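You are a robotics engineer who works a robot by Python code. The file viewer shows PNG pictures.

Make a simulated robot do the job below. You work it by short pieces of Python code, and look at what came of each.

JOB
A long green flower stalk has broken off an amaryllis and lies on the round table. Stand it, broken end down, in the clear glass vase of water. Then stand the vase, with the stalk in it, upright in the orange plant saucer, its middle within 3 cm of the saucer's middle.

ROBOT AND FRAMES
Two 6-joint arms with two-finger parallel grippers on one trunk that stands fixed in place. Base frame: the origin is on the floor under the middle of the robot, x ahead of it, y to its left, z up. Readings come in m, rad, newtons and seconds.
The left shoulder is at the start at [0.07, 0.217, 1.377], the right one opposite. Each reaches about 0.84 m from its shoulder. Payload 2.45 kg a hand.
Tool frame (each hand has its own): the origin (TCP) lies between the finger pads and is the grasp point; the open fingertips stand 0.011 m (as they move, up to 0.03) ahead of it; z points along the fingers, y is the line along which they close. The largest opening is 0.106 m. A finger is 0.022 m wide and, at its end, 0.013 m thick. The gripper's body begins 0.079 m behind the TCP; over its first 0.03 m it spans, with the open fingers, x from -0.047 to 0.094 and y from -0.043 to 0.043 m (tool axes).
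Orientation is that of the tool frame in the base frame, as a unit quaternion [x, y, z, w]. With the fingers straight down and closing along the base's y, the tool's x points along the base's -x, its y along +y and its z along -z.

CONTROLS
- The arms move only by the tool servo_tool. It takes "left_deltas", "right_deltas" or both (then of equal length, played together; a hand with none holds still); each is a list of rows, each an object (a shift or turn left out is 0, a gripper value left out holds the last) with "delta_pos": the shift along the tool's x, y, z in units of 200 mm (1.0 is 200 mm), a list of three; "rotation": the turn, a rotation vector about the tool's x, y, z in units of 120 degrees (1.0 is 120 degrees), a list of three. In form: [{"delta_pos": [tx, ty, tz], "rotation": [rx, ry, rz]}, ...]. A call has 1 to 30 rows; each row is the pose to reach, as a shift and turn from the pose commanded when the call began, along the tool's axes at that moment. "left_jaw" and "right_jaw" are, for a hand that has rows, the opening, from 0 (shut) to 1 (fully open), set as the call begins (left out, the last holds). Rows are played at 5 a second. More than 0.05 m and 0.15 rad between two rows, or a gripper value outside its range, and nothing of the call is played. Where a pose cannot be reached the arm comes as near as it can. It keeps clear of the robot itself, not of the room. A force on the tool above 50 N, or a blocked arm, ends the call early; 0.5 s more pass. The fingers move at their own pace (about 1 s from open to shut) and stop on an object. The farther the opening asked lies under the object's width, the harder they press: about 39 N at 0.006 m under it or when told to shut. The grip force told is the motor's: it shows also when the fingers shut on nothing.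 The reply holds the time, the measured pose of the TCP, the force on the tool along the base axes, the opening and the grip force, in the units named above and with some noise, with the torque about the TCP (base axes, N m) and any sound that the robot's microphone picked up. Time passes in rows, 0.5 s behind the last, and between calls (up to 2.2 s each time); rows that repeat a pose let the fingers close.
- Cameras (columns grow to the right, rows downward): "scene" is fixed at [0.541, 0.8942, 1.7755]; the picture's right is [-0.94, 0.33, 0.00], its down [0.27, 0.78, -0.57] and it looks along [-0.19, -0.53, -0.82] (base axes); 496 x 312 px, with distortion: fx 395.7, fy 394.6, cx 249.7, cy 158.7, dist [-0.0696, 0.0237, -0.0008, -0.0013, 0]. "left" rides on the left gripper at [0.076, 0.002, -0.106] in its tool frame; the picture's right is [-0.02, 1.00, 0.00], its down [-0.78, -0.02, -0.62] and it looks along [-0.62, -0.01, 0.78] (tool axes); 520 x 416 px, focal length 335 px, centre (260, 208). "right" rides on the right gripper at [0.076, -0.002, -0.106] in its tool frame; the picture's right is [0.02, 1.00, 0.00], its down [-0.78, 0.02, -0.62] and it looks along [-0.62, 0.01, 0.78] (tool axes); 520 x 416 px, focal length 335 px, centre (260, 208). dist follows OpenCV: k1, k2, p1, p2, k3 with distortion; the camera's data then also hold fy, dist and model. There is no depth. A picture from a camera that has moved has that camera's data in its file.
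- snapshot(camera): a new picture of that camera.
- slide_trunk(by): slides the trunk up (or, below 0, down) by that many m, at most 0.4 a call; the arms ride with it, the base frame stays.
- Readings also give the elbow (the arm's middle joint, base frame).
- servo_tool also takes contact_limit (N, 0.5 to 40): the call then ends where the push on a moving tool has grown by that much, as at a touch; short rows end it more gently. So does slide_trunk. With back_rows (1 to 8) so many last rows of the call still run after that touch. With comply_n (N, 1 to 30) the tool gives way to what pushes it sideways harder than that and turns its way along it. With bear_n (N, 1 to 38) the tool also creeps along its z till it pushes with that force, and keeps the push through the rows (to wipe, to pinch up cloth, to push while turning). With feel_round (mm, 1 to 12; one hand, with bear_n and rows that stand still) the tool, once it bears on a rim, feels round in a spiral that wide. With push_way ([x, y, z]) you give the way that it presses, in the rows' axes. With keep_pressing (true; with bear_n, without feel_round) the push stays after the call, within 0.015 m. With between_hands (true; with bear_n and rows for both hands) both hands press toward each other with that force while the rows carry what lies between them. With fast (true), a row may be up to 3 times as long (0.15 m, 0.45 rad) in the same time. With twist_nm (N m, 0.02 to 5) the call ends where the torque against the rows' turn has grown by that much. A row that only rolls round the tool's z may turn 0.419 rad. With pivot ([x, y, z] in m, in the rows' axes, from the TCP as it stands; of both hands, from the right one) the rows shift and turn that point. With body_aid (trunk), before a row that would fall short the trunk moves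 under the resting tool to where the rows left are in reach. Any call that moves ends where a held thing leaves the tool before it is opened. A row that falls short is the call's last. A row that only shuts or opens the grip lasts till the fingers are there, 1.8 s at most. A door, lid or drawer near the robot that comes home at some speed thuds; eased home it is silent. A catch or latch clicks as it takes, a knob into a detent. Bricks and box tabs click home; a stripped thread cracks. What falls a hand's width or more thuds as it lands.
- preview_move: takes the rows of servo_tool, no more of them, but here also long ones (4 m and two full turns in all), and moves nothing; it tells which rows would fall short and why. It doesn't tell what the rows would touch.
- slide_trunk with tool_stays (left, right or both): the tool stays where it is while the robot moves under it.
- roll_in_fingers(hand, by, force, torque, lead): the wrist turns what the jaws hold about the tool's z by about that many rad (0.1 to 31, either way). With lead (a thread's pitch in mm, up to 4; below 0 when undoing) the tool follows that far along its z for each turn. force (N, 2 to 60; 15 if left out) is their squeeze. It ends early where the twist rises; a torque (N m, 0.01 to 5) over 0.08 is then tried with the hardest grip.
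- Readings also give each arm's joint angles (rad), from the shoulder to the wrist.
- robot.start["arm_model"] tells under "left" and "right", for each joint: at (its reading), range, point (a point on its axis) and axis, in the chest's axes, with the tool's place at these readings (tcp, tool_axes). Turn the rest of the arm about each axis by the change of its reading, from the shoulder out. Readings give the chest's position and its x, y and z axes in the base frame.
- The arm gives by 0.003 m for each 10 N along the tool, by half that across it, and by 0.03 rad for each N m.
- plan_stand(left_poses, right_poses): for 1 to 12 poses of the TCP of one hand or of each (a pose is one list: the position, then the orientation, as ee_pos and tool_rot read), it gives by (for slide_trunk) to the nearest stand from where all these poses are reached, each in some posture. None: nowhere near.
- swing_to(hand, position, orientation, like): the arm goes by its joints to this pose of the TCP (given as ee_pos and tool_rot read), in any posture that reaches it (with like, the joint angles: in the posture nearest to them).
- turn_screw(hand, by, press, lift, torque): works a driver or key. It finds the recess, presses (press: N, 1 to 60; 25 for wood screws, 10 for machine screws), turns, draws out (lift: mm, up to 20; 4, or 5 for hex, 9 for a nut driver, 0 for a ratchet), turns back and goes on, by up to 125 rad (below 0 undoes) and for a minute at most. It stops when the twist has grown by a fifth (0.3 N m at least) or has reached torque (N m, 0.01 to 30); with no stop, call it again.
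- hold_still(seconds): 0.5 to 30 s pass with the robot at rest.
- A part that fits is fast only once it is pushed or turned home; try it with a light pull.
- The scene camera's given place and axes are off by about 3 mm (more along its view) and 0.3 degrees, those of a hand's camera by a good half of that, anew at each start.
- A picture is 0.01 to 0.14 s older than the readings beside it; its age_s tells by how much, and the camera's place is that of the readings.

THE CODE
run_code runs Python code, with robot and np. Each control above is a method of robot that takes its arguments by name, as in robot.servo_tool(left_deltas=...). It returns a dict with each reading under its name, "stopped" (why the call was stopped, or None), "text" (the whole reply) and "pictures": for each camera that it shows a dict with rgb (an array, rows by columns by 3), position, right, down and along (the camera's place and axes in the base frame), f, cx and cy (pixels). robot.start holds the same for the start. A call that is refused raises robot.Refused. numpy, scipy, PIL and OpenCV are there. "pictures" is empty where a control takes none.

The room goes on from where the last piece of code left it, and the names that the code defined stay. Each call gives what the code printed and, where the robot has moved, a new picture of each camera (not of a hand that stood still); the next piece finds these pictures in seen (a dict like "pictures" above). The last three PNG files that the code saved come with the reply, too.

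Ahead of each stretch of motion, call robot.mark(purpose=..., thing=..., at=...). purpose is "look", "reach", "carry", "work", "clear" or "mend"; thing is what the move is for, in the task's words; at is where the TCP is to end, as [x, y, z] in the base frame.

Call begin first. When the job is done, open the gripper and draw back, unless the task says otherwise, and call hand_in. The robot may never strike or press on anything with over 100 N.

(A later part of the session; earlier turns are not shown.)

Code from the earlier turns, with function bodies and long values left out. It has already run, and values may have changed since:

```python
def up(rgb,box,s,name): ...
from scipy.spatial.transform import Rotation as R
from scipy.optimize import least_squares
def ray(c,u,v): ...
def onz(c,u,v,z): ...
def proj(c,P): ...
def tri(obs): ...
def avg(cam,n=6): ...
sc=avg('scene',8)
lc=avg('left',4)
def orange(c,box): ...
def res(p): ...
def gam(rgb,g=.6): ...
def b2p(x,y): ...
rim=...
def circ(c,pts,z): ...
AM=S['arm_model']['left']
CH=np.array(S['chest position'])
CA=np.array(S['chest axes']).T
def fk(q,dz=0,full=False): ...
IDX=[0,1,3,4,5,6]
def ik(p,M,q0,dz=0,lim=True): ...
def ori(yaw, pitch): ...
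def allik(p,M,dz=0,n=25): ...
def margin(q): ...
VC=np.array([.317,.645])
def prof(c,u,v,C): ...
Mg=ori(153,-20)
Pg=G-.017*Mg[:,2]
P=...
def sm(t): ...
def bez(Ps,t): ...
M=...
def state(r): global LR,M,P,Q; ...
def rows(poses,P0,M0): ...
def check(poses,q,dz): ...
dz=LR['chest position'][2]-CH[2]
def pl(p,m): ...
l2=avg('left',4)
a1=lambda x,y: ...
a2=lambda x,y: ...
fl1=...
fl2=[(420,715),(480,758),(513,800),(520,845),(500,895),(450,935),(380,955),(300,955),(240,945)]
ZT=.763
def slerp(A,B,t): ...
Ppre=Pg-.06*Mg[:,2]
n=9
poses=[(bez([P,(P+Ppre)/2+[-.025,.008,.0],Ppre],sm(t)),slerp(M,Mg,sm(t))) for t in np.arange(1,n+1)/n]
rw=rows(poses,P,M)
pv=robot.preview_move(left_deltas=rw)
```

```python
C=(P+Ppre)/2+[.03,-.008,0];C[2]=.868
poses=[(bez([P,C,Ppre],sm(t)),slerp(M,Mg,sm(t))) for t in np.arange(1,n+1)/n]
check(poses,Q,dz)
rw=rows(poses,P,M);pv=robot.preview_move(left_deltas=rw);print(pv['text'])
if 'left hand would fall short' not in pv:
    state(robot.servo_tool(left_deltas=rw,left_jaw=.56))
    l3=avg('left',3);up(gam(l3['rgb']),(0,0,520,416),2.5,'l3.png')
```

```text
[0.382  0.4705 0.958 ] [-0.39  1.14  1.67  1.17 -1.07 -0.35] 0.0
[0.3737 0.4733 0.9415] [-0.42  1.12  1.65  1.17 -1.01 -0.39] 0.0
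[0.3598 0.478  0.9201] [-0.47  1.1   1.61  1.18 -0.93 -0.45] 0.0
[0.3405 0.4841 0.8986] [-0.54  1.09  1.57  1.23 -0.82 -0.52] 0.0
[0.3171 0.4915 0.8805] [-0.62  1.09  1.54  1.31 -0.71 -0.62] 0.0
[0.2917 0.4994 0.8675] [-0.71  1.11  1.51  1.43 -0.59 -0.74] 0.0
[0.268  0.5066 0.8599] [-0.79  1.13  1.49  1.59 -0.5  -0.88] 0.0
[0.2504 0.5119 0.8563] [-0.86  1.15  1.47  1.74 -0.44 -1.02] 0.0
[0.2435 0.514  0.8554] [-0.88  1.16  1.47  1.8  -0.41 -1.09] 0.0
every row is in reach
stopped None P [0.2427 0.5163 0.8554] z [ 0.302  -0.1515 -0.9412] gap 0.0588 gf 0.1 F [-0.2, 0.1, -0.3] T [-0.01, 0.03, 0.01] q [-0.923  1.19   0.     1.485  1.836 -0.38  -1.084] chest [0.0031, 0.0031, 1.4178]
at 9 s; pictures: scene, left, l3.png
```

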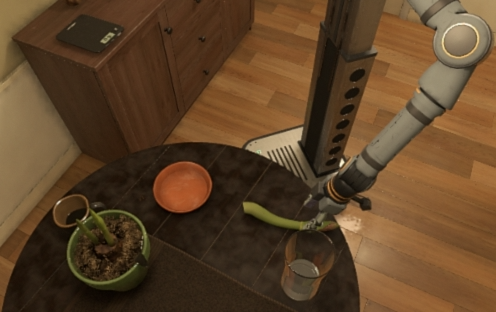

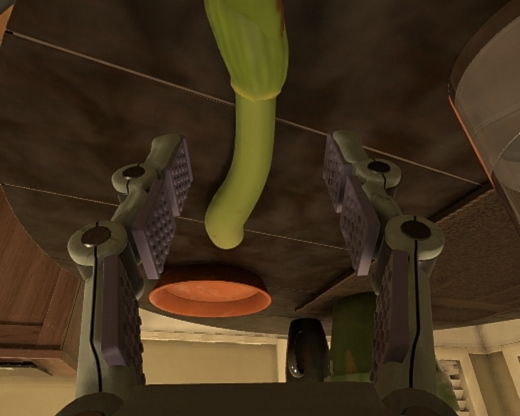

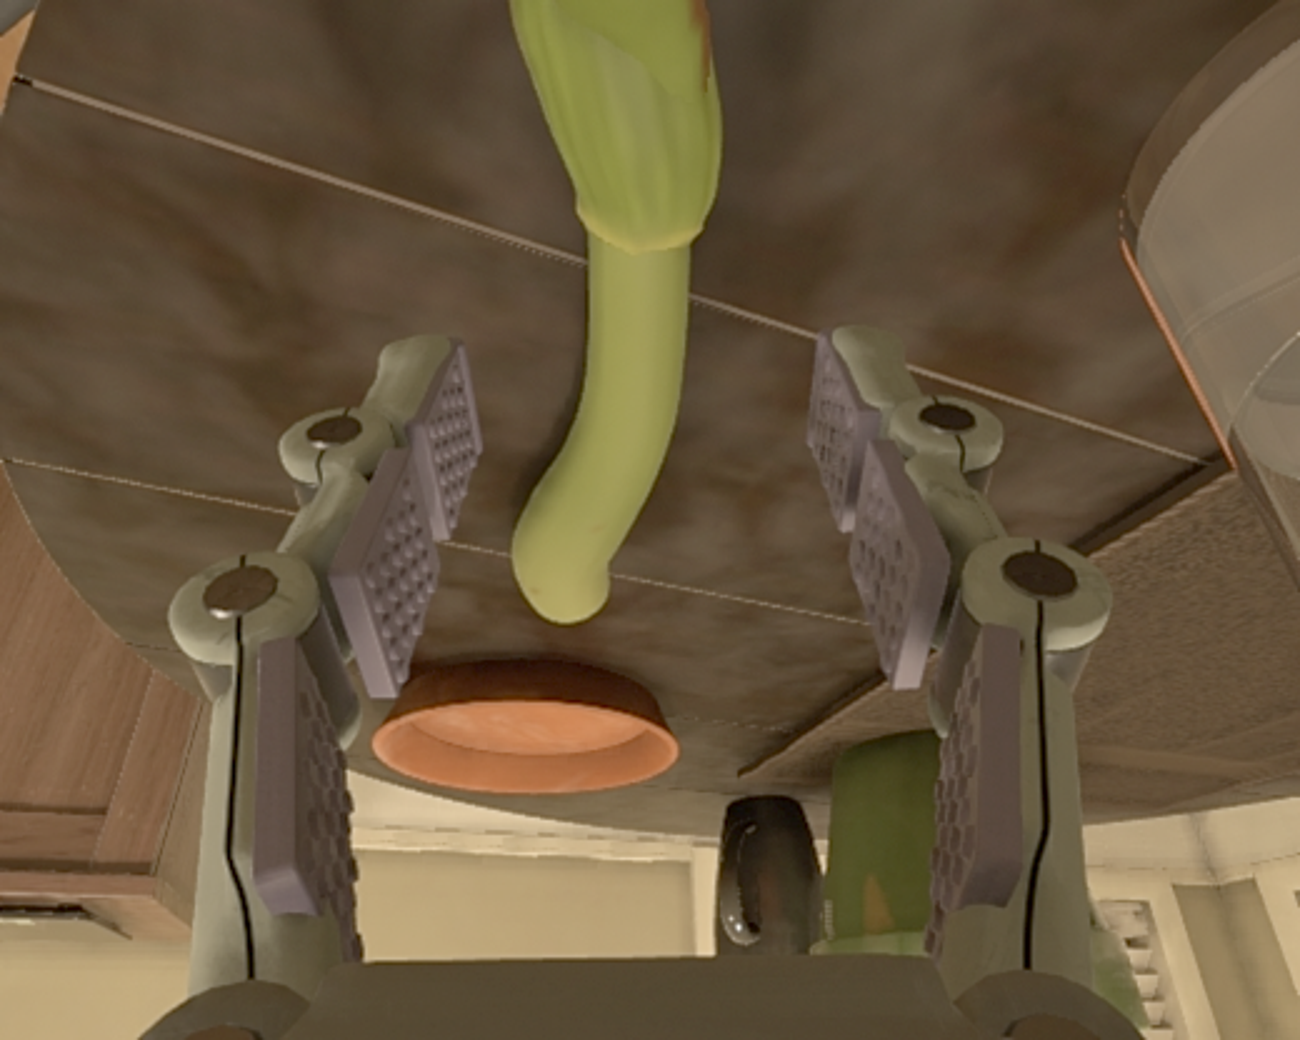

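```python
a3=lambda x,y:(x/2.5-.5,y/2.5-.5)
print('collar',tri([(l3,*a3(641,222)),(sc,*b2p(651,447))]))
print('spot',tri([(l3,*a3(536,592)),(l2,*a2(279,177))]))
print('seam/runner',tri([(l3,*a3(1208,466)),(lc,*a1(1403,167))]),tri([(l3,*a3(738,774)),(lc,*a1(628,918))]))
for z in (.758,.762,.766):
    A,B=onz(l2,*a2(0,137),z),onz(l2,*a2(970,566),z);n_=np.cross(B-A,[0,0,1]);n_/=np.linalg.norm(n_)
    print(z,[(onz(l3,*a3(*p),z)-A)@n_ for p in [(290,512),(510,555),(865,623)]])
for z in (.775,.78,.785):
    for a,b in [((579,212),(703,230)),((588,260),(690,260)),((588,310),(688,310)),((585,370),(683,380))]:
        A,B=onz(l3,*a3(*a),z),onz(l3,*a3(*b),z);print(z,(A+B)/2,round(np.linalg.norm(A-B),4),Mg.T@((A+B)/2-Pg))
vb=[(1285,0),(1230,42),(1180,95),(1145,150),(1125,195)]
print([np.linalg.norm(onz(l3,*a3(*p),ZT+.002)[:2]-VC) for p in vb],circ(l3,[a3(*p) for p in vb],ZT+.002))
for p in [(1119,225),(1121,250),(1150,315),(1190,395),(1225,462),(1260,520),(1298,575)]: print(np.round(prof(l3,*a3(*p),VC),4))
```

```text
collar (array([0.2548, 0.5057, 0.7762]), [array([-0.9,  0.7]), array([0.1, 0.2])])
spot (array([0.3651, 0.4022, 0.7926]), [array([-1. ,  0.2]), array([1.3, 0. ])])
seam/runner (array([0.4433, 0.6205, 0.7636]), [array([-4.9,  0.8]), array([ 1.9, -0.2])]) (array([0.7078, 0.336 , 0.7682]), [array([-0.8,  0. ]), array([0.6, 0.2])])
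0.758 [np.float64(0.0022194518031800705), np.float64(0.0027382183598115392), np.float64(0.0024818225653183)]
0.762 [np.float64(-0.002669607615117084), np.float64(-0.0021629476292355206), np.float64(-0.002413359857929545)]
0.766 [np.float64(-0.007558667033414197), np.float64(-0.0070641136182825245), np.float64(-0.0073085422811774055)]
0.775 [0.2554 0.5062 0.775 ] 0.0279 [ 0.0143 -0.0015  0.0203]
0.775 [0.2646 0.5004 0.775 ] 0.0237 [ 0.0041 -0.0025  0.024 ]
0.775 [0.2783 0.4927 0.775 ] 0.0248 [-0.0107 -0.0032  0.0294]
0.775 [0.2987 0.4803 0.775 ] 0.027 [-0.0331 -0.0049  0.0376]
0.78 [0.2519 0.5081 0.78  ] 0.027 [ 0.0163 -0.0014  0.0143]
0.78 [0.2608 0.5025 0.78  ] 0.023 [ 0.0064 -0.0023  0.0179]
0.78 [0.274 0.495 0.78 ] 0.024 [-0.0078 -0.003   0.023 ]
0.78 [0.2938 0.483  0.78  ] 0.0261 [-0.0296 -0.0047  0.0309]
0.785 [0.2484 0.51   0.785 ] 0.0261 [ 0.0183 -0.0013  0.0082]
0.785 [0.257  0.5046 0.785 ] 0.0222 [ 0.0088 -0.0022  0.0117]
0.785 [0.2698 0.4973 0.785 ] 0.0232 [-0.005  -0.0029  0.0167]
0.785 [0.2889 0.4857 0.785 ] 0.0252 [-0.026  -0.0045  0.0243]
[np.float64(0.043162987097122144), np.float64(0.042966461883724535), np.float64(0.04228452552433441), np.float64(0.04157793375128988), np.float64(0.0422481678635976)] (array([0.319 , 0.6493, 0.0467]), np.float64(0.00023737954438516012))
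[ 0.0422 -0.0063]
[0.0439 0.0019]
[0.0439 0.0241]
[0.0432 0.0485]
[0.0425 0.0666]
[0.0412 0.081 ]
[0.0394 0.0936]
at 9 s; pictures: none, as the robot has not moved
```

```python
def toolpt(c,u,v,P,M,axis,val):
    p,d=ray(c,u,v);p=M.T@(p-P);d=M.T@d;return p+d*(val-p[axis])/d[axis]
for pt,y in [((463,342),-.0294),((482,447),-.0294),((820,333),.0294),((808,440),.0294)]: print(toolpt(l3,*a3(*pt),P,M,1,y))
ZT=.761
Mg=ori(151,-20);G=np.array([.2662,.4995,.777]);Pg=G-.0195*Mg[:,2];print(Pg)
PC,MC=poses[-1]
poses=[(PC+(Pg-PC)*t,slerp(MC,Mg,t)) for t in (.15,.45,.7,.85)]
state(robot.servo_tool(left_deltas=rows(poses,PC,MC)));PC,MC=poses[-1]
assert LR['stopped'] is None
poses=[((PC+Pg)/2,Mg),(Pg,Mg)]
state(robot.servo_tool(left_deltas=rows(poses,PC,MC),left_jaw=.34,contact_limit=5));PC,MC=poses[-1]
if LR['stopped'] is None:
    state(robot.servo_tool(left_deltas=[{},{}],left_jaw=.0195/.106))
```

```text
[ 0.0189 -0.0294  0.0096]
[-0.0003 -0.0294  0.0101]
[0.0068 0.0294 0.0353]
[-0.0161  0.0294  0.035 ]
[0.2604 0.5027 0.7953]
stopped None P [0.2569 0.506  0.8061] z [ 0.2973 -0.1655 -0.9403] gap 0.0588 gf 0.0 F [0.6, -0.8, 0.3] T [0.01, 0.04, -0.03] q [-0.6    0.876  0.     1.274  1.529 -0.609 -1.164] chest [0.003, 0.0029, 1.4178]
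stopped None P [0.2591 0.5028 0.7979] z [ 0.2948 -0.1672 -0.9408] gap 0.0359 gf 0.1 F [0.6, 0.2, -0.3] T [-0.05, 0.05, -0.05] q [-0.553  0.838  0.     1.23   1.503 -0.632 -1.192] chest [0.0032, 0.0029, 1.4178]
stopped None P [0.2591 0.5037 0.7965] z [ 0.2914 -0.1643 -0.9424] gap 0.0242 gf 19.7 F [0.3, 0.0, -0.2] T [0.05, -0.01, -0.04] q [-0.555  0.838  0.     1.236  1.491 -0.628 -1.178] chest [0.0032, 0.003, 1.4178]
at 13 s; pictures: scene, left
```

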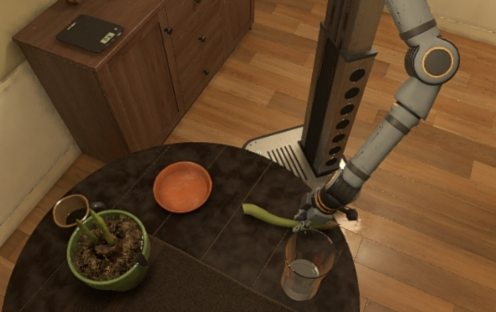

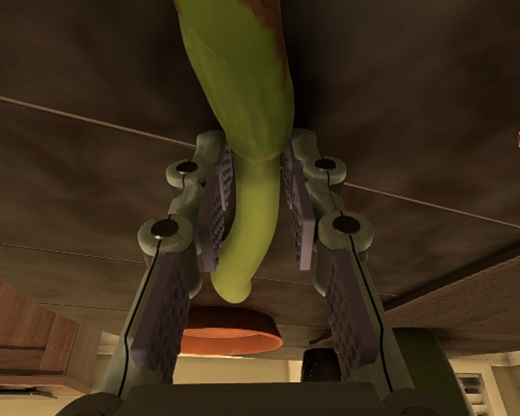

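```python
l4=avg('left',3);up(gam(l4['rgb']),(130,80,390,340),4,'l4.png')
E=np.array([.388,.402,.783]);Et=M.T@(E-P);print(Et,proj(l4,E),fk(Q,dz)[0]-P)
CH0=CH.copy();CH=CH0+[.004,.002,-.002];dz=.0415
VC=np.array([.320,.649])
def ori3(yaw,pitch,side):
    y=np.radians(yaw);h=np.array([np.cos(y),np.sin(y),0]);return R.from_rotvec(h*np.radians(side)).as_matrix()@ori(yaw,pitch)
for side in (0,8):
  for pitch in (60,70,80):
    o=[]
    for yaw in (85,90,95,100,105):
        m=ori3(yaw,pitch,side);p=np.r_[VC,ZT+.232]-m@Et
        qq,e=ik(p,m,[0,.7,0,1.3,-.25,-1.7,-1.2],dz);o.append('%d %s q2 %.2f q6 %.2f'%(yaw,'ok' if e<1e-4 else 'XX',qq[1],qq[5]))
    print(side,pitch,' | '.join(o),p)
```

```text
[-0.1481 -0.0269  0.067 ] [[229.856 289.559]] [-0.0014 -0.0005  0.0028]
0 60 85 XX q2 1.57 q6 -1.56 | 90 XX q2 1.57 q6 -1.59 | 95 XX q2 1.57 q6 -1.63 | 100 XX q2 1.57 q6 -1.67 | 105 XX q2 1.57 q6 -1.70 [0.3419 0.6714 1.1547]
0 70 85 XX q2 1.57 q6 -1.71 | 90 XX q2 1.57 q6 -1.74 | 95 ok q2 1.37 q6 -1.83 | 100 ok q2 1.15 q6 -1.90 | 105 ok q2 1.03 q6 -1.95 [0.3492 0.6441 1.1551]
0 80 85 ok q2 1.22 q6 -1.84 | 90 ok q2 1.03 q6 -1.86 | 95 ok q2 0.90 q6 -1.88 | 100 ok q2 0.82 q6 -1.91 | 105 ok q2 0.75 q6 -1.93 [0.3564 0.6171 1.1505]
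8 60 85 XX q2 1.57 q6 -1.57 | 90 XX q2 1.57 q6 -1.60 | 95 ok q2 1.26 q6 -1.75 | 100 ok q2 1.14 q6 -1.83 | 105 ok q2 1.05 q6 -1.88 [0.3634 0.6772 1.1494]
8 70 85 ok q2 1.34 q6 -1.74 | 90 ok q2 1.13 q6 -1.80 | 95 ok q2 1.01 q6 -1.85 | 100 ok q2 0.92 q6 -1.89 | 105 ok q2 0.85 q6 -1.92 [0.3707 0.6499 1.1497]
8 80 85 ok q2 0.95 q6 -1.77 | 90 ok q2 0.84 q6 -1.80 | 95 ok q2 0.77 q6 -1.82 | 100 ok q2 0.71 q6 -1.85 | 105 ok q2 0.67 q6 -1.88 [0.3774 0.6227 1.1452]
at 13 s; pictures: l4.png
```

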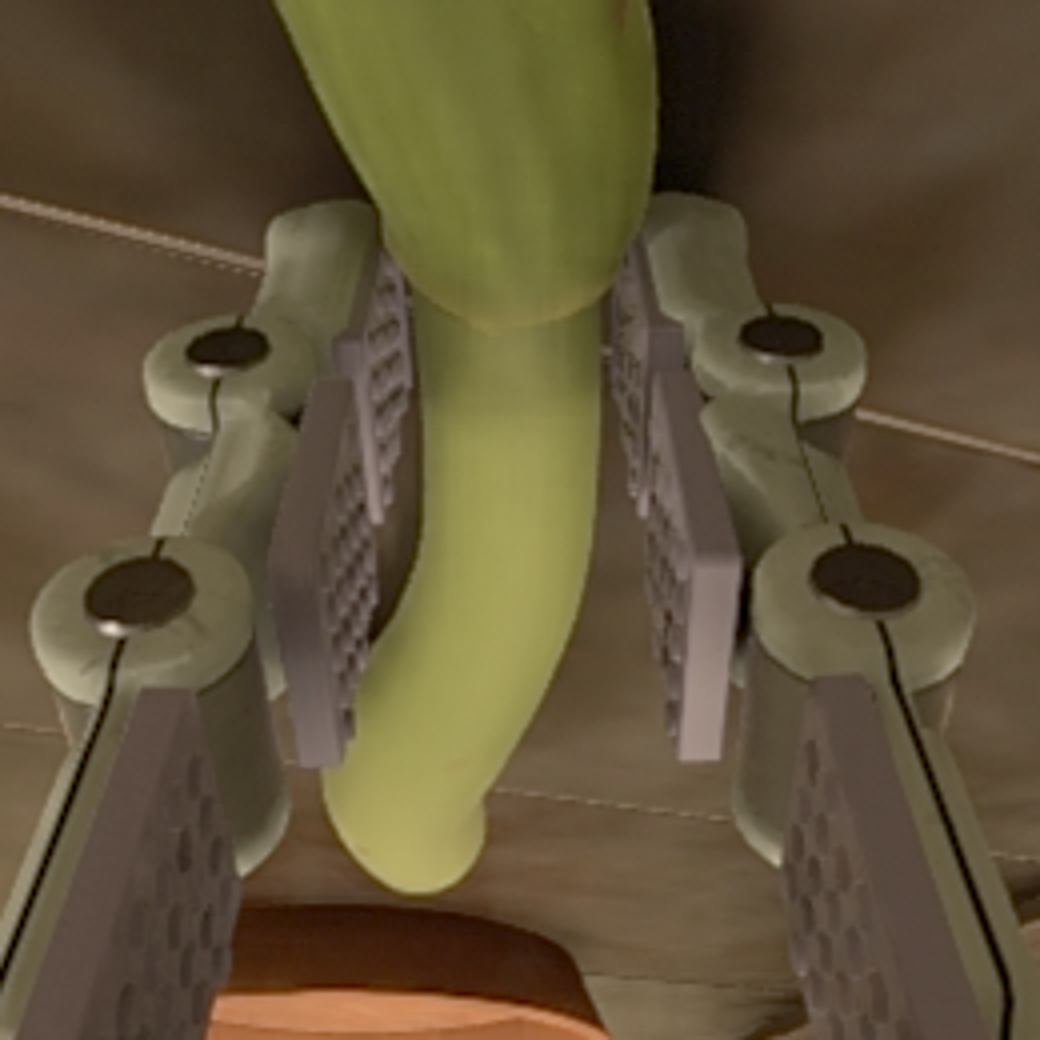

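```python
Et=np.array([-.149,-.023,.067]);Gt=np.array([0,0,.02])
PC,MC=Pg,Mg
hv=(93,78,4);Mh=ori3(*hv);Ph=np.r_[VC,ZT+.235]-Mh@Et
def path(x,t):
    p=bez([PC,PC+x[0:3],Ph+x[3:6],Ph],t)
    return p,ori3(bez([151,x[6]*100,x[7]*100,hv[0]],t),bez([-20,x[8]*100,x[9]*100,hv[1]],t),bez([0,0,x[10]*100,hv[2]],t))
x0=np.array([.02,-.005,.10,0,-.08,0,1.5,1.05,-.05,.6,.04])
def ikf(p,m,q,dz):
    q=q.copy()
    for it in range(6):
        pp,MM=fk(q,dz);e=np.r_[p-pp,.3*R.from_matrix(m@MM.T).as_rotvec()]
        if np.linalg.norm(e)<1e-7: break
        J=np.zeros((6,6))
        for k,i in enumerate(IDX):
            q2=q.copy();q2[i]+=1e-5;p2,M2=fk(q2,dz);J[:,k]=np.r_[p2-pp,.3*R.from_matrix(M2@MM.T).as_rotvec()]/1e-5
        q[IDX]+=np.linalg.solve(J.T@J+1e-6*np.eye(6),J.T@e)
    return q
def show(x):
    q=Q.copy()
    for t in np.linspace(0,1,15):
        p,m=path(x,t);q,e=ik(p,m,q,dz);en=p+m@Et
        print(round(t,2),p,q[IDX].round(2),round(e,4),'end',en,round(np.linalg.norm(en[:2]-VC),3),round(np.linalg.norm(p[:2]-VC),3))
show(x0)
```

```text
0.0 [0.2604 0.5027 0.7953] [-0.56  0.84  1.24  1.5  -0.63 -1.19] 0.0 end [0.3917 0.4036 0.7833] 0.256 0.158
0.07 [0.2655 0.5023 0.819 ] [-0.62  0.93  1.37  1.37 -0.66 -0.97] 0.0 end [0.3942 0.4018 0.7959] 0.258 0.156
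0.14 [0.272  0.5033 0.8467] [-0.66  1.04  1.48  1.28 -0.73 -0.78] 0.0 end [0.3946 0.3996 0.8088] 0.26 0.153
0.21 [0.2796 0.5055 0.8773] [-0.67  1.15  1.58  1.22 -0.84 -0.65] 0.0 end [0.3921 0.3982 0.8222] 0.261 0.149
0.29 [0.288  0.5091 0.9101] [-0.64  1.24  1.65  1.17 -1.01 -0.58] 0.0 end [0.3863 0.3991 0.8361] 0.259 0.144
0.36 [0.2971 0.5139 0.9441] [-0.54  1.25  1.7   1.08 -1.24 -0.58] 0.0 end [0.3772 0.4039 0.8509] 0.252 0.137
0.43 [0.3063 0.5201 0.9784] [-0.4   1.17  1.74  0.93 -1.53 -0.65] 0.0 end [0.3655 0.414  0.8667] 0.239 0.13
0.5 [0.3156 0.5276 1.012 ] [-0.26  1.07  1.77  0.72 -1.79 -0.78] 0.0 end [0.3526 0.4303 0.884 ] 0.221 0.121
0.57 [0.3246 0.5364 1.0441] [-0.16  0.97  1.8   0.47 -1.98 -0.96] 0.0 end [0.3401 0.4531 0.9026] 0.197 0.113
0.64 [0.3329 0.5465 1.0738] [-0.17  0.99  1.85  0.33 -2.01 -1.07] 0.0137 end [0.3296 0.4814 0.9222] 0.168 0.103
0.71 [0.3404 0.5579 1.1001] [-0.18  0.97  1.87  0.13 -2.01 -1.22] 0.0225 end [0.3222 0.514  0.9421] 0.135 0.093
0.79 [0.3467 0.5706 1.1222] [-0.12  0.84  1.85 -0.21 -2.01 -1.45] 0.0164 end [0.3183 0.5489 0.9611] 0.1 0.083
0.86 [0.3516 0.5845 1.1391] [-0.15  0.86  1.9  -0.32 -2.01 -1.52] 0.0006 end [0.3175 0.5841 0.9777] 0.065 0.072
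0.93 [0.3547 0.5998 1.1499] [-0.21  0.91  1.9  -0.38 -1.94 -1.52] 0.0 end [0.3186 0.6179 0.9899] 0.031 0.06
1.0 [0.3558 0.6163 1.1537] [-0.28  0.97  1.89 -0.4  -1.87 -1.48] 0.0 end [0.32  0.649 0.996] 0.0 0.049
at 13 s; pictures: none, as the robot has not moved
```

```python
import time
TS=np.linspace(0,1,13)[1:-1]
cache={}
q=Q.copy()
for t in TS: q=ikf(*path(x0,t),q,dz);cache[t]=q
def vdist(p):
    r=np.linalg.norm(p[:2]-VC)-.055;h=p[2]-(ZT+.205)
    return max(r,h) if min(r,h)<0 else np.hypot(r,h)
def cost(x):
    o=list((x-x0)*np.array([1,1,1,1,1,1,.15,.15,.15,.15,.4]))
    for t in TS:
        p,m=path(x,t);q=ikf(p,m,cache[t],dz)
        o+=[3*max(0,-1.90-q[5]),1*max(0,q[1]-1.17),20*max(0,.04-vdist(p+m@Et)) if t<.85 else 20*max(0,.028-vdist(p+m@Et)),20*max(0,.04-vdist(p+m@[0,.04,-.02])),20*max(0,.783+.15*t-(p+m@Et)[2])]
    return o
t0=time.time();s=least_squares(cost,x0,max_nfev=12,diff_step=None,x_scale=np.array([.02]*6+[.1]*5));xo=s.x;print(xo,time.time()-t0)
show(xo)
```

```text
[ 0.02  -0.005  0.1   -0.    -0.08   0.     1.5    1.05  -0.05   0.6
  0.04 ] 0.42156100273132324
0.0 [0.2604 0.5027 0.7953] [-0.56  0.84  1.24  1.5  -0.63 -1.19] 0.0 end [0.3917 0.4036 0.7833] 0.256 0.158
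0.07 [0.2655 0.5023 0.819 ] [-0.62  0.93  1.37  1.37 -0.66 -0.97] 0.0 end [0.3942 0.4018 0.7959] 0.258 0.156
0.14 [0.272  0.5033 0.8467] [-0.66  1.04  1.48  1.28 -0.73 -0.78] 0.0 end [0.3946 0.3996 0.8088] 0.26 0.153
0.21 [0.2796 0.5055 0.8773] [-0.67  1.15  1.58  1.22 -0.84 -0.65] 0.0 end [0.3921 0.3982 0.8222] 0.261 0.149
0.29 [0.288  0.5091 0.9101] [-0.64  1.24  1.65  1.17 -1.01 -0.58] 0.0 end [0.3863 0.3991 0.8361] 0.259 0.144
0.36 [0.2971 0.5139 0.9441] [-0.54  1.25  1.7   1.08 -1.24 -0.58] 0.0 end [0.3772 0.4039 0.8509] 0.252 0.137
0.43 [0.3063 0.5201 0.9784] [-0.4   1.17  1.74  0.93 -1.53 -0.65] 0.0 end [0.3655 0.414  0.8667] 0.239 0.13
0.5 [0.3156 0.5276 1.012 ] [-0.26  1.07  1.77  0.72 -1.79 -0.78] 0.0 end [0.3526 0.4303 0.884 ] 0.221 0.121
0.57 [0.3246 0.5364 1.0441] [-0.16  0.97  1.8   0.47 -1.98 -0.96] 0.0 end [0.3401 0.4531 0.9026] 0.197 0.113
0.64 [0.3329 0.5465 1.0738] [-0.17  0.99  1.85  0.33 -2.01 -1.07] 0.0137 end [0.3296 0.4814 0.9222] 0.168 0.103
0.71 [0.3404 0.5579 1.1001] [-0.18  0.97  1.87  0.13 -2.01 -1.22] 0.0225 end [0.3222 0.514  0.9421] 0.135 0.093
0.79 [0.3467 0.5706 1.1222] [-0.12  0.84  1.85 -0.21 -2.01 -1.45] 0.0164 end [0.3183 0.5489 0.9611] 0.1 0.083
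0.86 [0.3516 0.5845 1.1391] [-0.15  0.86  1.9  -0.32 -2.01 -1.52] 0.0006 end [0.3175 0.5841 0.9777] 0.065 0.072
0.93 [0.3547 0.5998 1.1499] [-0.21  0.91  1.9  -0.38 -1.94 -1.52] 0.0 end [0.3186 0.6179 0.9899] 0.031 0.06
1.0 [0.3558 0.6163 1.1537] [-0.28  0.97  1.89 -0.4  -1.87 -1.48] 0.0 end [0.32  0.649 0.996] 0.0 0.049
at 13 s; pictures: none, as the robot has not moved
```

```python
CA=R.from_matrix(CA).as_matrix();AM=dict(AM);AM['tool_axes']=R.from_matrix(np.array(AM['tool_axes'])).as_matrix()
q=Q.copy()
for t in TS: q=ikf(*path(x0,t),q,dz);cache[t]=q;print(q.round(2))
t0=time.time();s=least_squares(cost,x0,max_nfev=20,x_scale=np.array([.02]*6+[.1]*5));xo=s.x;print(xo,time.time()-t0)
show(xo)
```

```text
[-0.63  0.94  0.    1.39  1.36 -0.67 -0.94]
[-0.67  1.08  0.    1.52  1.25 -0.76 -0.73]
[-0.66  1.2   0.    1.62  1.19 -0.92 -0.6 ]
[-0.58  1.26  0.    1.69  1.12 -1.15 -0.57]
[-0.42  1.19  0.    1.74  0.96 -1.48 -0.63]
[-0.26  1.07  0.    1.77  0.72 -1.79 -0.78]
[-0.15  0.95  0.    1.8   0.42 -2.   -0.99]
[-0.09  0.87  0.    1.83  0.12 -2.09 -1.23]
[-0.1   0.84  0.    1.87 -0.13 -2.09 -1.41]
[-0.14  0.85  0.    1.89 -0.29 -2.03 -1.51]
[-0.2   0.9   0.    1.9  -0.37 -1.95 -1.53]
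[ 0.02   -0.005   0.1     0.     -0.08   -0.      1.5     1.0499 -0.05
  0.6     0.04  ] 1.451469898223877
0.0 [0.2604 0.5027 0.7953] [-0.56  0.84  1.24  1.5  -0.63 -1.19] 0.0 end [0.3917 0.4036 0.7833] 0.256 0.158
0.07 [0.2655 0.5023 0.819 ] [-0.62  0.93  1.37  1.37 -0.66 -0.97] 0.0 end [0.3942 0.4018 0.7959] 0.258 0.156
0.14 [0.272  0.5033 0.8467] [-0.66  1.04  1.48  1.28 -0.73 -0.78] 0.0 end [0.3946 0.3996 0.8088] 0.26 0.153
0.21 [0.2796 0.5055 0.8773] [-0.67  1.15  1.58  1.22 -0.84 -0.65] 0.0 end [0.3921 0.3982 0.8222] 0.261 0.149
0.29 [0.288  0.5091 0.9101] [-0.64  1.24  1.65  1.17 -1.01 -0.58] 0.0 end [0.3863 0.3991 0.8361] 0.259 0.144
0.36 [0.2971 0.5139 0.9441] [-0.54  1.25  1.7   1.08 -1.24 -0.58] 0.0 end [0.3772 0.4039 0.8509] 0.252 0.137
0.43 [0.3063 0.5201 0.9783] [-0.4   1.17  1.74  0.93 -1.53 -0.65] 0.0 end [0.3655 0.414  0.8667] 0.239 0.13
0.5 [0.3156 0.5276 1.012 ] [-0.26  1.07  1.77  0.72 -1.79 -0.78] 0.0 end [0.3526 0.4303 0.884 ] 0.221 0.121
0.57 [0.3246 0.5364 1.0441] [-0.16  0.97  1.8   0.47 -1.98 -0.96] 0.0 end [0.3401 0.4531 0.9026] 0.197 0.113
0.64 [0.3329 0.5465 1.0738] [-0.17  0.99  1.85  0.33 -2.01 -1.07] 0.0137 end [0.3296 0.4814 0.9222] 0.168 0.103
0.71 [0.3404 0.5579 1.1001] [-0.18  0.97  1.87  0.13 -2.01 -1.22] 0.0224 end [0.3222 0.514  0.9421] 0.135 0.093
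0.79 [0.3467 0.5706 1.1222] [-0.12  0.84  1.85 -0.21 -2.01 -1.45] 0.0164 end [0.3183 0.5489 0.9611] 0.1 0.083
0.86 [0.3516 0.5845 1.1391] [-0.15  0.86  1.9  -0.32 -2.01 -1.52] 0.0006 end [0.3175 0.5841 0.9777] 0.065 0.072
0.93 [0.3547 0.5998 1.1499] [-0.21  0.91  1.9  -0.38 -1.94 -1.52] 0.0 end [0.3186 0.6179 0.9899] 0.031 0.06
1.0 [0.3558 0.6163 1.1537] [-0.28  0.97  1.89 -0.4  -1.87 -1.48] 0.0 end [0.32  0.649 0.996] 0.0 0.049
at 13 s; pictures: none, as the robot has not moved
```

```python
def jac(x):
    c=np.array(cost(x));return np.stack([(np.array(cost(x+1e-4*e))-c)/1e-4 for e in np.eye(len(x))],1)
t0=time.time();s=least_squares(cost,x0,jac=jac,max_nfev=25,x_scale=np.array([.02]*6+[.1]*5));xo=s.x;print(xo,time.time()-t0)
show(xo)
```

```text
[ 0.0509 -0.0114  0.0975  0.0354 -0.0927  0.0285  1.433   0.7202  0.0124
  0.4289  0.0386] 4.118541240692139
0.0 [0.2604 0.5027 0.7953] [-0.56  0.84  1.24  1.5  -0.63 -1.19] 0.0 end [0.3917 0.4036 0.7833] 0.256 0.158
0.07 [0.2717 0.501  0.819 ] [-0.58  0.91  1.36  1.33 -0.7  -0.97] 0.0 end [0.3971 0.3969 0.7932] 0.264 0.156
0.14 [0.2836 0.5006 0.8474] [-0.59  1.    1.47  1.22 -0.81 -0.84] 0.0 end [0.3984 0.3894 0.8066] 0.271 0.153
0.21 [0.2957 0.5016 0.8794] [-0.57  1.08  1.56  1.15 -0.95 -0.77] 0.0 end [0.3955 0.3831 0.8226] 0.276 0.149
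0.29 [0.3078 0.504  0.914 ] [-0.52  1.15  1.64  1.09 -1.12 -0.75] 0.0 end [0.3885 0.3802 0.8407] 0.277 0.145
0.36 [0.3195 0.508  0.95  ] [-0.45  1.18  1.7   1.01 -1.3  -0.78] 0.0 end [0.3784 0.3828 0.8602] 0.273 0.141
0.43 [0.3305 0.5134 0.9863] [-0.37  1.17  1.77  0.91 -1.49 -0.85] 0.0 end [0.3666 0.3921 0.8805] 0.261 0.136
0.5 [0.3405 0.5205 1.0218] [-0.29  1.15  1.83  0.77 -1.66 -0.95] 0.0 end [0.3548 0.4088 0.9012] 0.243 0.13
0.57 [0.3492 0.5291 1.0553] [-0.24  1.13  1.89  0.63 -1.79 -1.06] 0.0 end [0.3448 0.4325 0.9216] 0.218 0.123
0.64 [0.3562 0.5393 1.0858] [-0.23  1.13  1.95  0.48 -1.87 -1.17] 0.0 end [0.3377 0.4622 0.9411] 0.188 0.116
0.71 [0.3613 0.5512 1.1122] [-0.24  1.15  2.    0.35 -1.9  -1.25] 0.0 end [0.3336 0.4964 0.9591] 0.153 0.106
0.79 [0.3641 0.5648 1.1332] [-0.28  1.17  2.03  0.22 -1.9  -1.29] 0.0 end [0.3319 0.5333 0.9746] 0.116 0.095
0.86 [0.3644 0.5802 1.1479] [-0.31  1.17  2.03  0.07 -1.9  -1.33] 0.0 end [0.3307 0.5717 0.9867] 0.078 0.082
0.93 [0.3617 0.5973 1.1551] [-0.31  1.1   1.99 -0.15 -1.9  -1.4 ] 0.0 end [0.3277 0.6105 0.9942] 0.039 0.066
1.0 [0.3558 0.6163 1.1537] [-0.28  0.97  1.89 -0.4  -1.87 -1.48] 0.0 end [0.32  0.649 0.996] 0.0 0.049
at 13 s; pictures: none, as the robot has not moved
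```

```python
def ease(n):
    w=np.minimum(np.minimum(np.arange(1,n+1)-.3,np.arange(n,0,-1)-.3),3.);return np.cumsum(w)/w.sum()
def steps(poses):
    pp=[(PC,MC)]+poses
    return max(np.linalg.norm(a[0]-b[0]) for a,b in zip(pp,pp[1:])),max(R.from_matrix(a[1].T@b[1]).magnitude() for a,b in zip(pp,pp[1:]))
def go(poses,**k):
    global PC,MC
    rw=rows(poses,PC,MC);pv=robot.preview_move(left_deltas=rw);print(steps(poses),pv['text'])
    assert 'left hand would fall short' not in pv
    state(robot.servo_tool(left_deltas=rw,**k))
    PC,MC=poses[-1] if LR['stopped'] is None else (P,M)
    print('err',P-PC,R.from_matrix(M@MC.T).as_rotvec(),[l for l in LR['text'].split('\n') if not l.startswith(('left_','right_','chest','clock','trunk'))])
T1=.85
poses=[path(xo,t*T1) for t in ease(22)]
robot.mark(purpose='carry',thing='green flower stalk into the glass vase',at=[.33,.64,.96])
go(poses)
l5=avg('left',3);up(gam(l5['rgb']),(0,0,520,416),2.5,'l5.png')
s5=avg('scene',4);up(gam(s5['rgb']),(220,100,420,312),5,'s5.png')
```

```text
(np.float64(0.023528567899202466), 0.111134073204836) every row is in reach
stopped None P [0.3655 0.5785 1.1489] z [-0.0224  0.8809 -0.4728] gap 0.0223 gf 13.3 F [0.7, -0.1, -1.6] T [-0.05, 0.02, 0.0] q [-0.302  1.173  0.     2.026  0.082 -1.904 -1.328] chest [0.0047, 0.003, 1.42]
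err [ 0.001  -0.0001  0.0021] [-0.0024  0.0027  0.0023] ["left joints allow a turn about the tool's z of: [1.571, -4.363]", 'stops so far: 1']
at 18 s; pictures: scene, left, l5.png, s5.png
```

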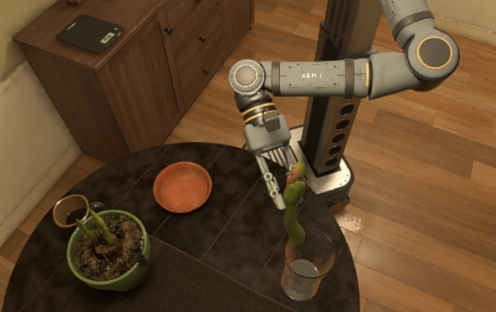

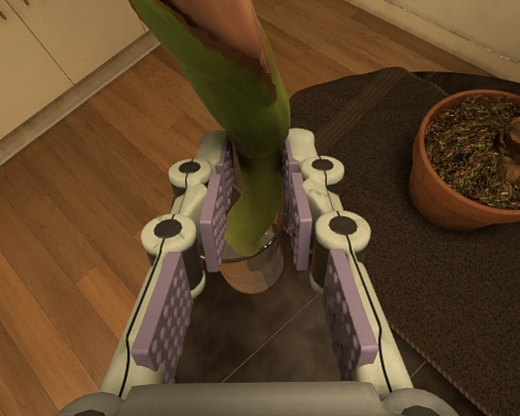

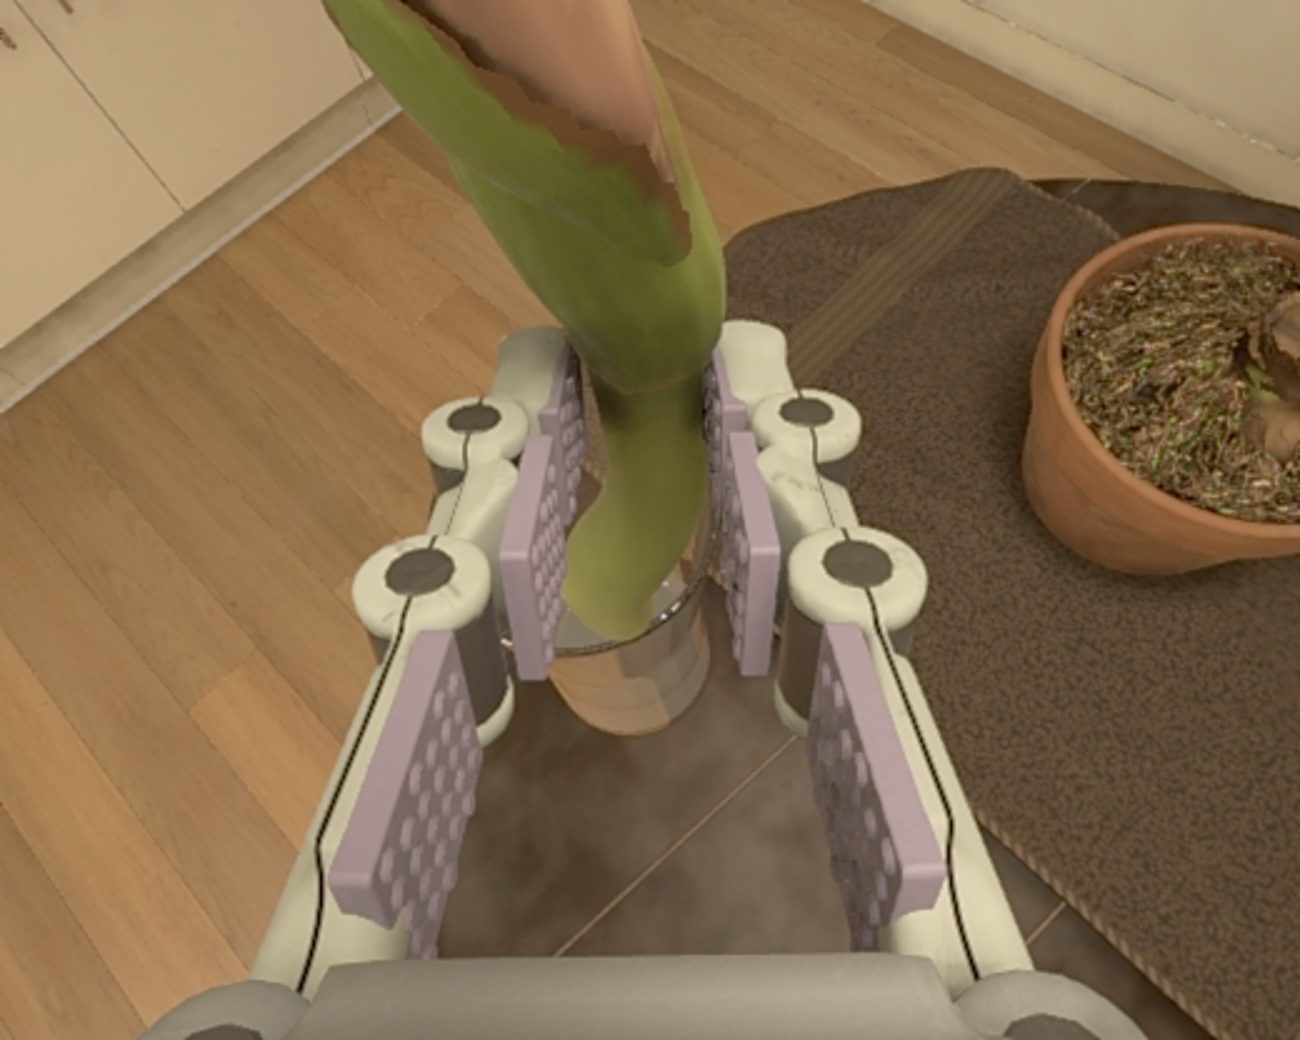

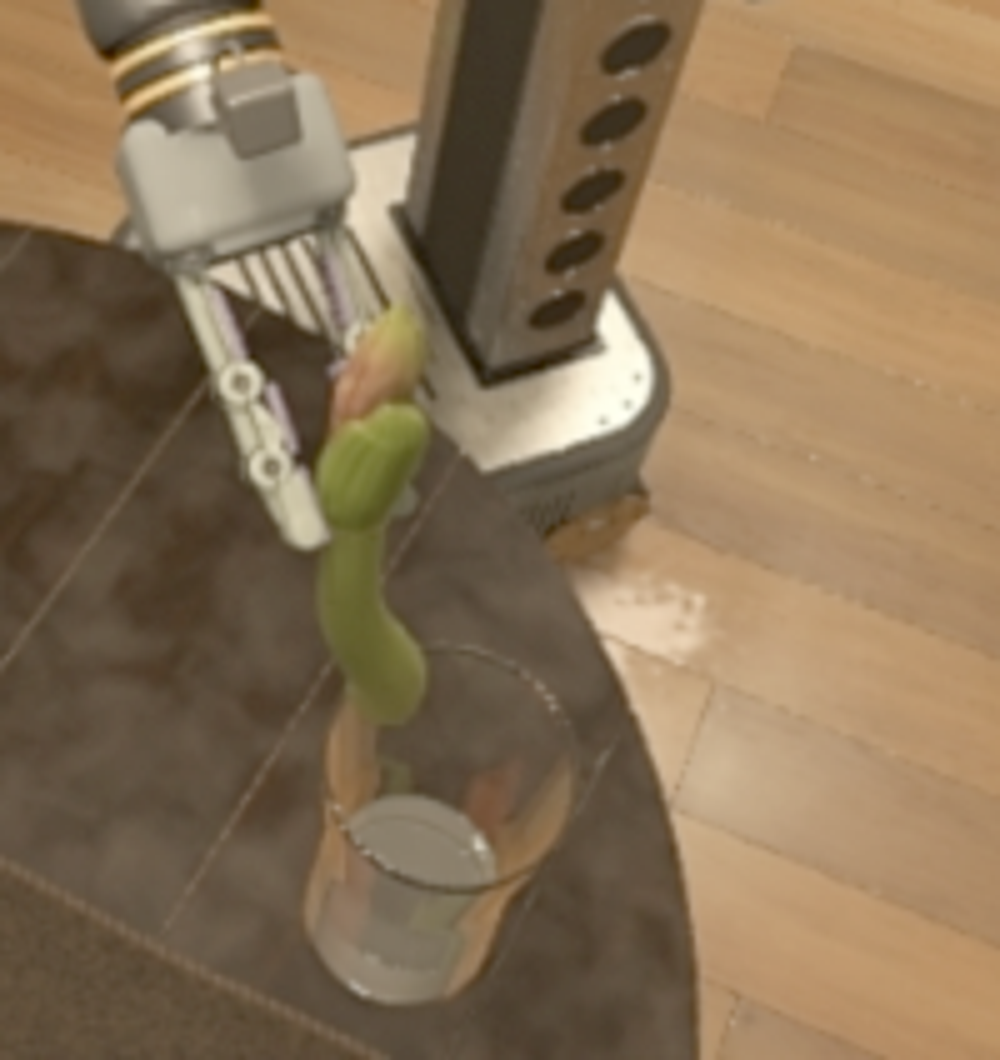

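```python
s5p=lambda x,y:(220+x/5-.5,100+y/5-.5)
for n_,a,b in [('end',(618,607),(383,692)),('collar',(645,335),(355,500))]:
    X,e=tri([(l5,*a3(*a)),(s5,*s5p(*b))]);print(n_,X,e,M.T@(X-P))
print(proj(s5,[P+M@[0,.018,.028],P+M@[0,-.018,.028]]),s5p(312,540),s5p(403,510))
rim5=[(505,641),(560,652),(600,648),(640,634),(672,612),(697,578),(708,545)]
for z in (.955,.965,.975): print(z,circ(l5,[a3(*p) for p in rim5],z),circ(sc,[b2p(*p) for p in rim],z)[0])
bot5=[(580,715),(605,731),(635,735),(670,725),(697,698),(710,660)]
print(circ(l5,[a3(*p) for p in bot5],ZT+.003))
up(gam(l5['rgb']),(190,110,320,310),6,'l5z.png')
up(gam(s5['rgb']),(255,150,345,260),10,'s5z.png')
```

```text
end [0.3378 0.6096 0.985 ] [array([-2.1, -0.4]), array([-0.9,  0.2])] [-0.1311 -0.0169  0.1055]
collar [0.3629 0.6003 1.1557] [array([-4.9, -1. ]), array([-1.1,  0.3])] [ 0.0161 -0.0033  0.016 ]
[[278.8022 209.8669]
 [297.2951 203.5495]] (281.9, 207.5) (300.1, 201.5)
0.955 (array([0.3182, 0.6577, 0.0566]), np.float64(0.00045233192976934885)) [0.3138 0.6404 0.055 ]
0.965 (array([0.32  , 0.6532, 0.0548]), np.float64(0.00043776876396867706)) [0.3166 0.6435 0.0543]
0.975 (array([0.3218, 0.6488, 0.0529]), np.float64(0.00042320559816800077)) [0.3193 0.6466 0.0537]
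(array([0.3219, 0.6471, 0.0471]), np.float64(0.00023212704316273356))
at 18 s; pictures: l5z.png, s5z.png
```

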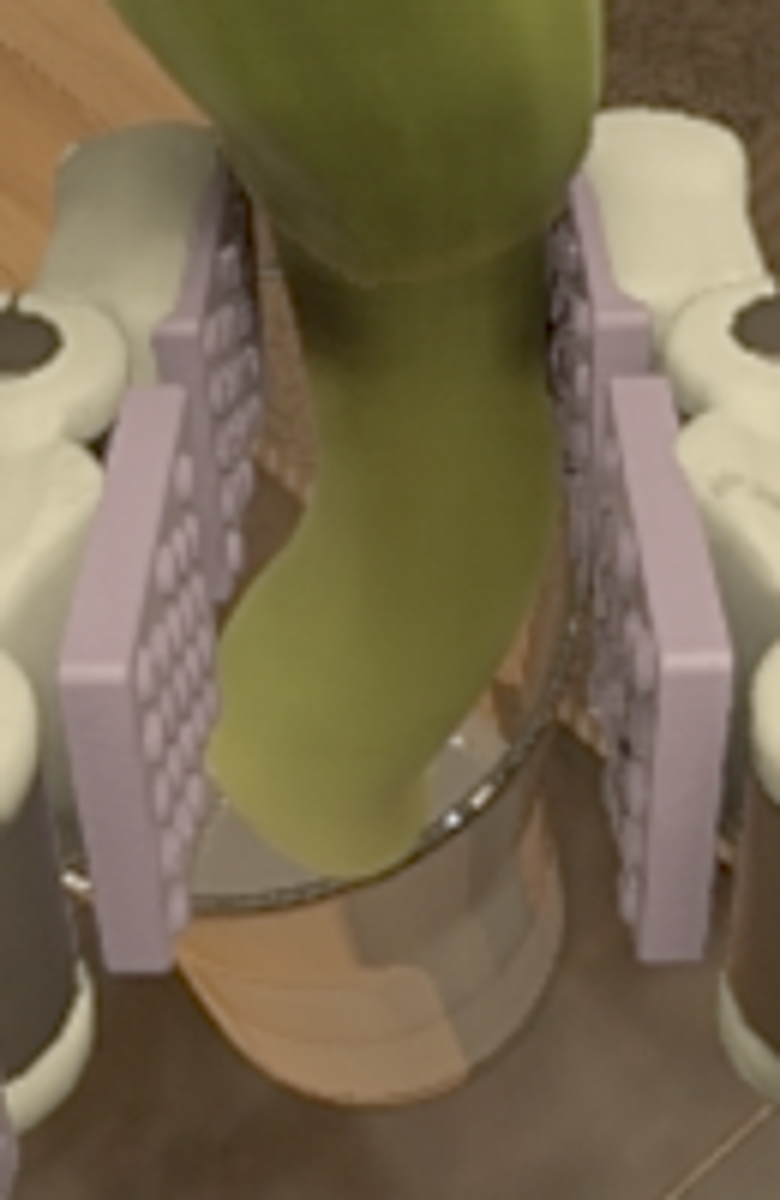

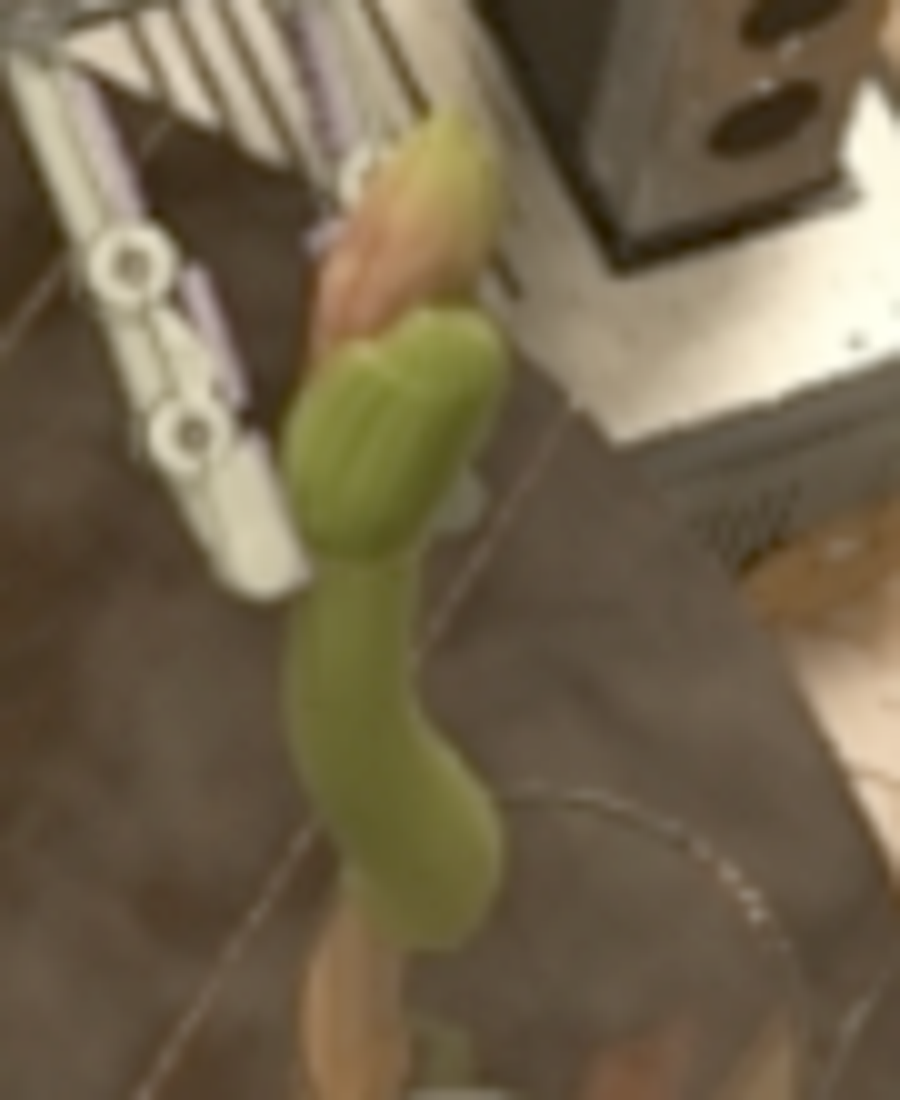

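```python
for n_,pt in [('tipL',(503,340)),('tipR',(783,330)),('k1L',(474,417)),('k1Lout',(422,432)),('k1Rout',(861,425)),('k2L',(418,573)),('k2Lout',(353,590)),('k2Rout',(927,580)),('baseL',(258,960)),('baseR',(1032,960))]:
    print(n_,toolpt(l5,*a3(*pt),P,M,0,.011))
VC=np.array([.321,.649]);ZR=.972
Et=np.array([-.131,-.018,.105]);Gt=np.array([.002,-.001,.023])
def fingerpts(gap):
    g=(gap-.0223)/2;o=[]
    out=[(.03,.022+g),(0.0,.028+g),(-.008,.029+g),(-.02,.027+g),(-.027,.032+g*.9),(-.036,.032+g*.8),(-.079,.036),(-.08,.043)]
    for (z0,y0),(z1,y1) in zip(out,out[1:]):
        for t in np.linspace(0,1,8):
            for sg in (-1,1):
                for x in (-.012,.012): o.append([x,sg*(y0+(y1-y0)*t),z0+(z1-z0)*t])
    for y in np.linspace(-.043,.043,7):
        for x in np.linspace(-.047,0,6):
            for z in(-.079,-.11): o.append([x,y,z])
    return np.array(o)
WZ=np.linspace(ZT,ZR,120);WR=np.interp(WZ-ZT,[0,.03,.07,.11,.14,.18,.211],[.046,.046,.043,.039,.040,.046,.0535])
def clear(p,m,gap):
    X=p+fingerpts(gap)@m.T;r=np.linalg.norm(X[:,:2]-VC,axis=1)
    return np.min(np.hypot(r[:,None]-WR,X[:,2:3]-WZ))-.002
for pitch in (57,52,47,43):
    m=ori3(95,pitch,-6);u=m@(Gt-Et);u/=np.linalg.norm(u);o=[]
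    for ez in (.78,.79,.80,.81,.82,.83):
        en=np.r_[VC,ZT+.11]+u*(ez-ZT-.11)/u[2];p=en-m@Et
        o.append((ez,round(clear(p,m,.0223),3).item(),round(clear(p,m,.04),3).item()))
    print(pitch,u,o)
```

```text
tipL [ 0.011  -0.0259  0.0248]
tipR [0.011  0.0222 0.0265]
k1L [ 0.011  -0.0267 -0.0003]
k1Lout [ 0.011  -0.0336 -0.0041]
k1Rout [ 0.011   0.0295 -0.0045]
k2L [ 0.011  -0.0276 -0.0346]
k2Lout [ 0.011  -0.0344 -0.0373]
k2Rout [ 0.011   0.0304 -0.0373]
baseL [ 0.011  -0.0303 -0.0779]
baseR [ 0.011   0.0274 -0.0786]
57 [0.0016 0.0236 0.9997] [(0.78, -0.002, -0.001), (0.79, -0.002, -0.002), (0.8, -0.001, -0.002), (0.81, 0.003, -0.001), (0.82, 0.011, 0.006), (0.83, 0.019, 0.014)]
52 [-0.0053  0.1098  0.9939] [(0.78, -0.001, -0.002), (0.79, -0.002, -0.002), (0.8, 0.001, -0.002), (0.81, 0.009, 0.006), (0.82, 0.018, 0.012), (0.83, 0.024, 0.016)]
47 [-0.0114  0.1953  0.9807] [(0.78, -0.002, -0.002), (0.79, 0.0, -0.002), (0.8, 0.007, 0.002), (0.81, 0.012, 0.007), (0.82, 0.013, 0.008), (0.83, 0.016, 0.012)]
43 [-0.0156  0.2627  0.9647] [(0.78, -0.001, -0.002), (0.79, 0.004, -0.0), (0.8, 0.006, 0.001), (0.81, 0.006, 0.001), (0.82, 0.006, 0.002), (0.83, 0.009, 0.006)]
at 18 s; pictures: none, as the robot has not moved
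```

```python
e0=PC+MC@Et;Ma=ori3(97,66,4);Mb=ori3(98,58.5,-3)
def pin(t):
    en=bez([e0,e0+[-.003,.01,.026],np.r_[VC+[0,.004],1.012],np.r_[VC,.985],np.r_[VC,.915]],t)
    m=slerp(slerp(MC,Ma,min(1,t*2.5)),Mb,sm((t-.5)/.5));return en-m@Et,m
poses=[pin(t) for t in ease(12)]
for p,m in poses: print(p+m@Et)
check(poses,Q,dz)
print(robot.preview_move(left_deltas=rows(poses,PC,MC))['text'])
```

```text
[0.3359 0.6108 0.9857]
[0.3349 0.614  0.9911]
[0.3327 0.6202 0.9973]
[0.33   0.6277 1.001 ]
[0.3274 0.6348 1.0008]
[0.325  0.6407 0.9967]
[0.3232 0.6451 0.9883]
[0.3219 0.6478 0.9753]
[0.3213 0.6489 0.9575]
[0.321  0.6491 0.937 ]
[0.321  0.649  0.9218]
[0.321 0.649 0.915]
[0.3645 0.5792 1.1491] [-0.3   1.17  2.03  0.07 -1.91 -1.34] 0.0
[0.3643 0.5811 1.1541] [-0.27  1.15  2.02  0.05 -1.94 -1.36] 0.0
[0.3636 0.5855 1.1597] [-0.24  1.12  2.    0.01 -1.96 -1.39] 0.0
[0.3625 0.591  1.1625] [-0.21  1.08  1.97 -0.04 -1.98 -1.43] 0.0
[0.3615 0.5961 1.1616] [-0.17  1.03  1.93 -0.12 -2.   -1.47] 0.0
[0.3593 0.602  1.1574] [-0.19  1.05  1.92 -0.09 -1.98 -1.44] 0.0
[0.3549 0.6086 1.1501] [-0.24  1.11  1.91 -0.01 -1.95 -1.36] 0.0
[0.3477 0.6164 1.1392] [-0.34  1.24  1.91  0.17 -1.88 -1.18] 0.0
[0.3401 0.6236 1.1234] [-0.48  1.43  1.91  0.37 -1.76 -0.95] 0.0
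[0.3349 0.628  1.1039] [-0.53  1.44  1.89  0.39 -1.68 -0.88] 0.0
[0.3333 0.6293 1.089 ] [-0.48  1.31  1.86  0.27 -1.69 -0.97] 0.0
[0.3331 0.6294 1.0823] [-0.45  1.25  1.85  0.21 -1.69 -1.01] 0.0
every row is in reach
at 18 s; pictures: scene
```

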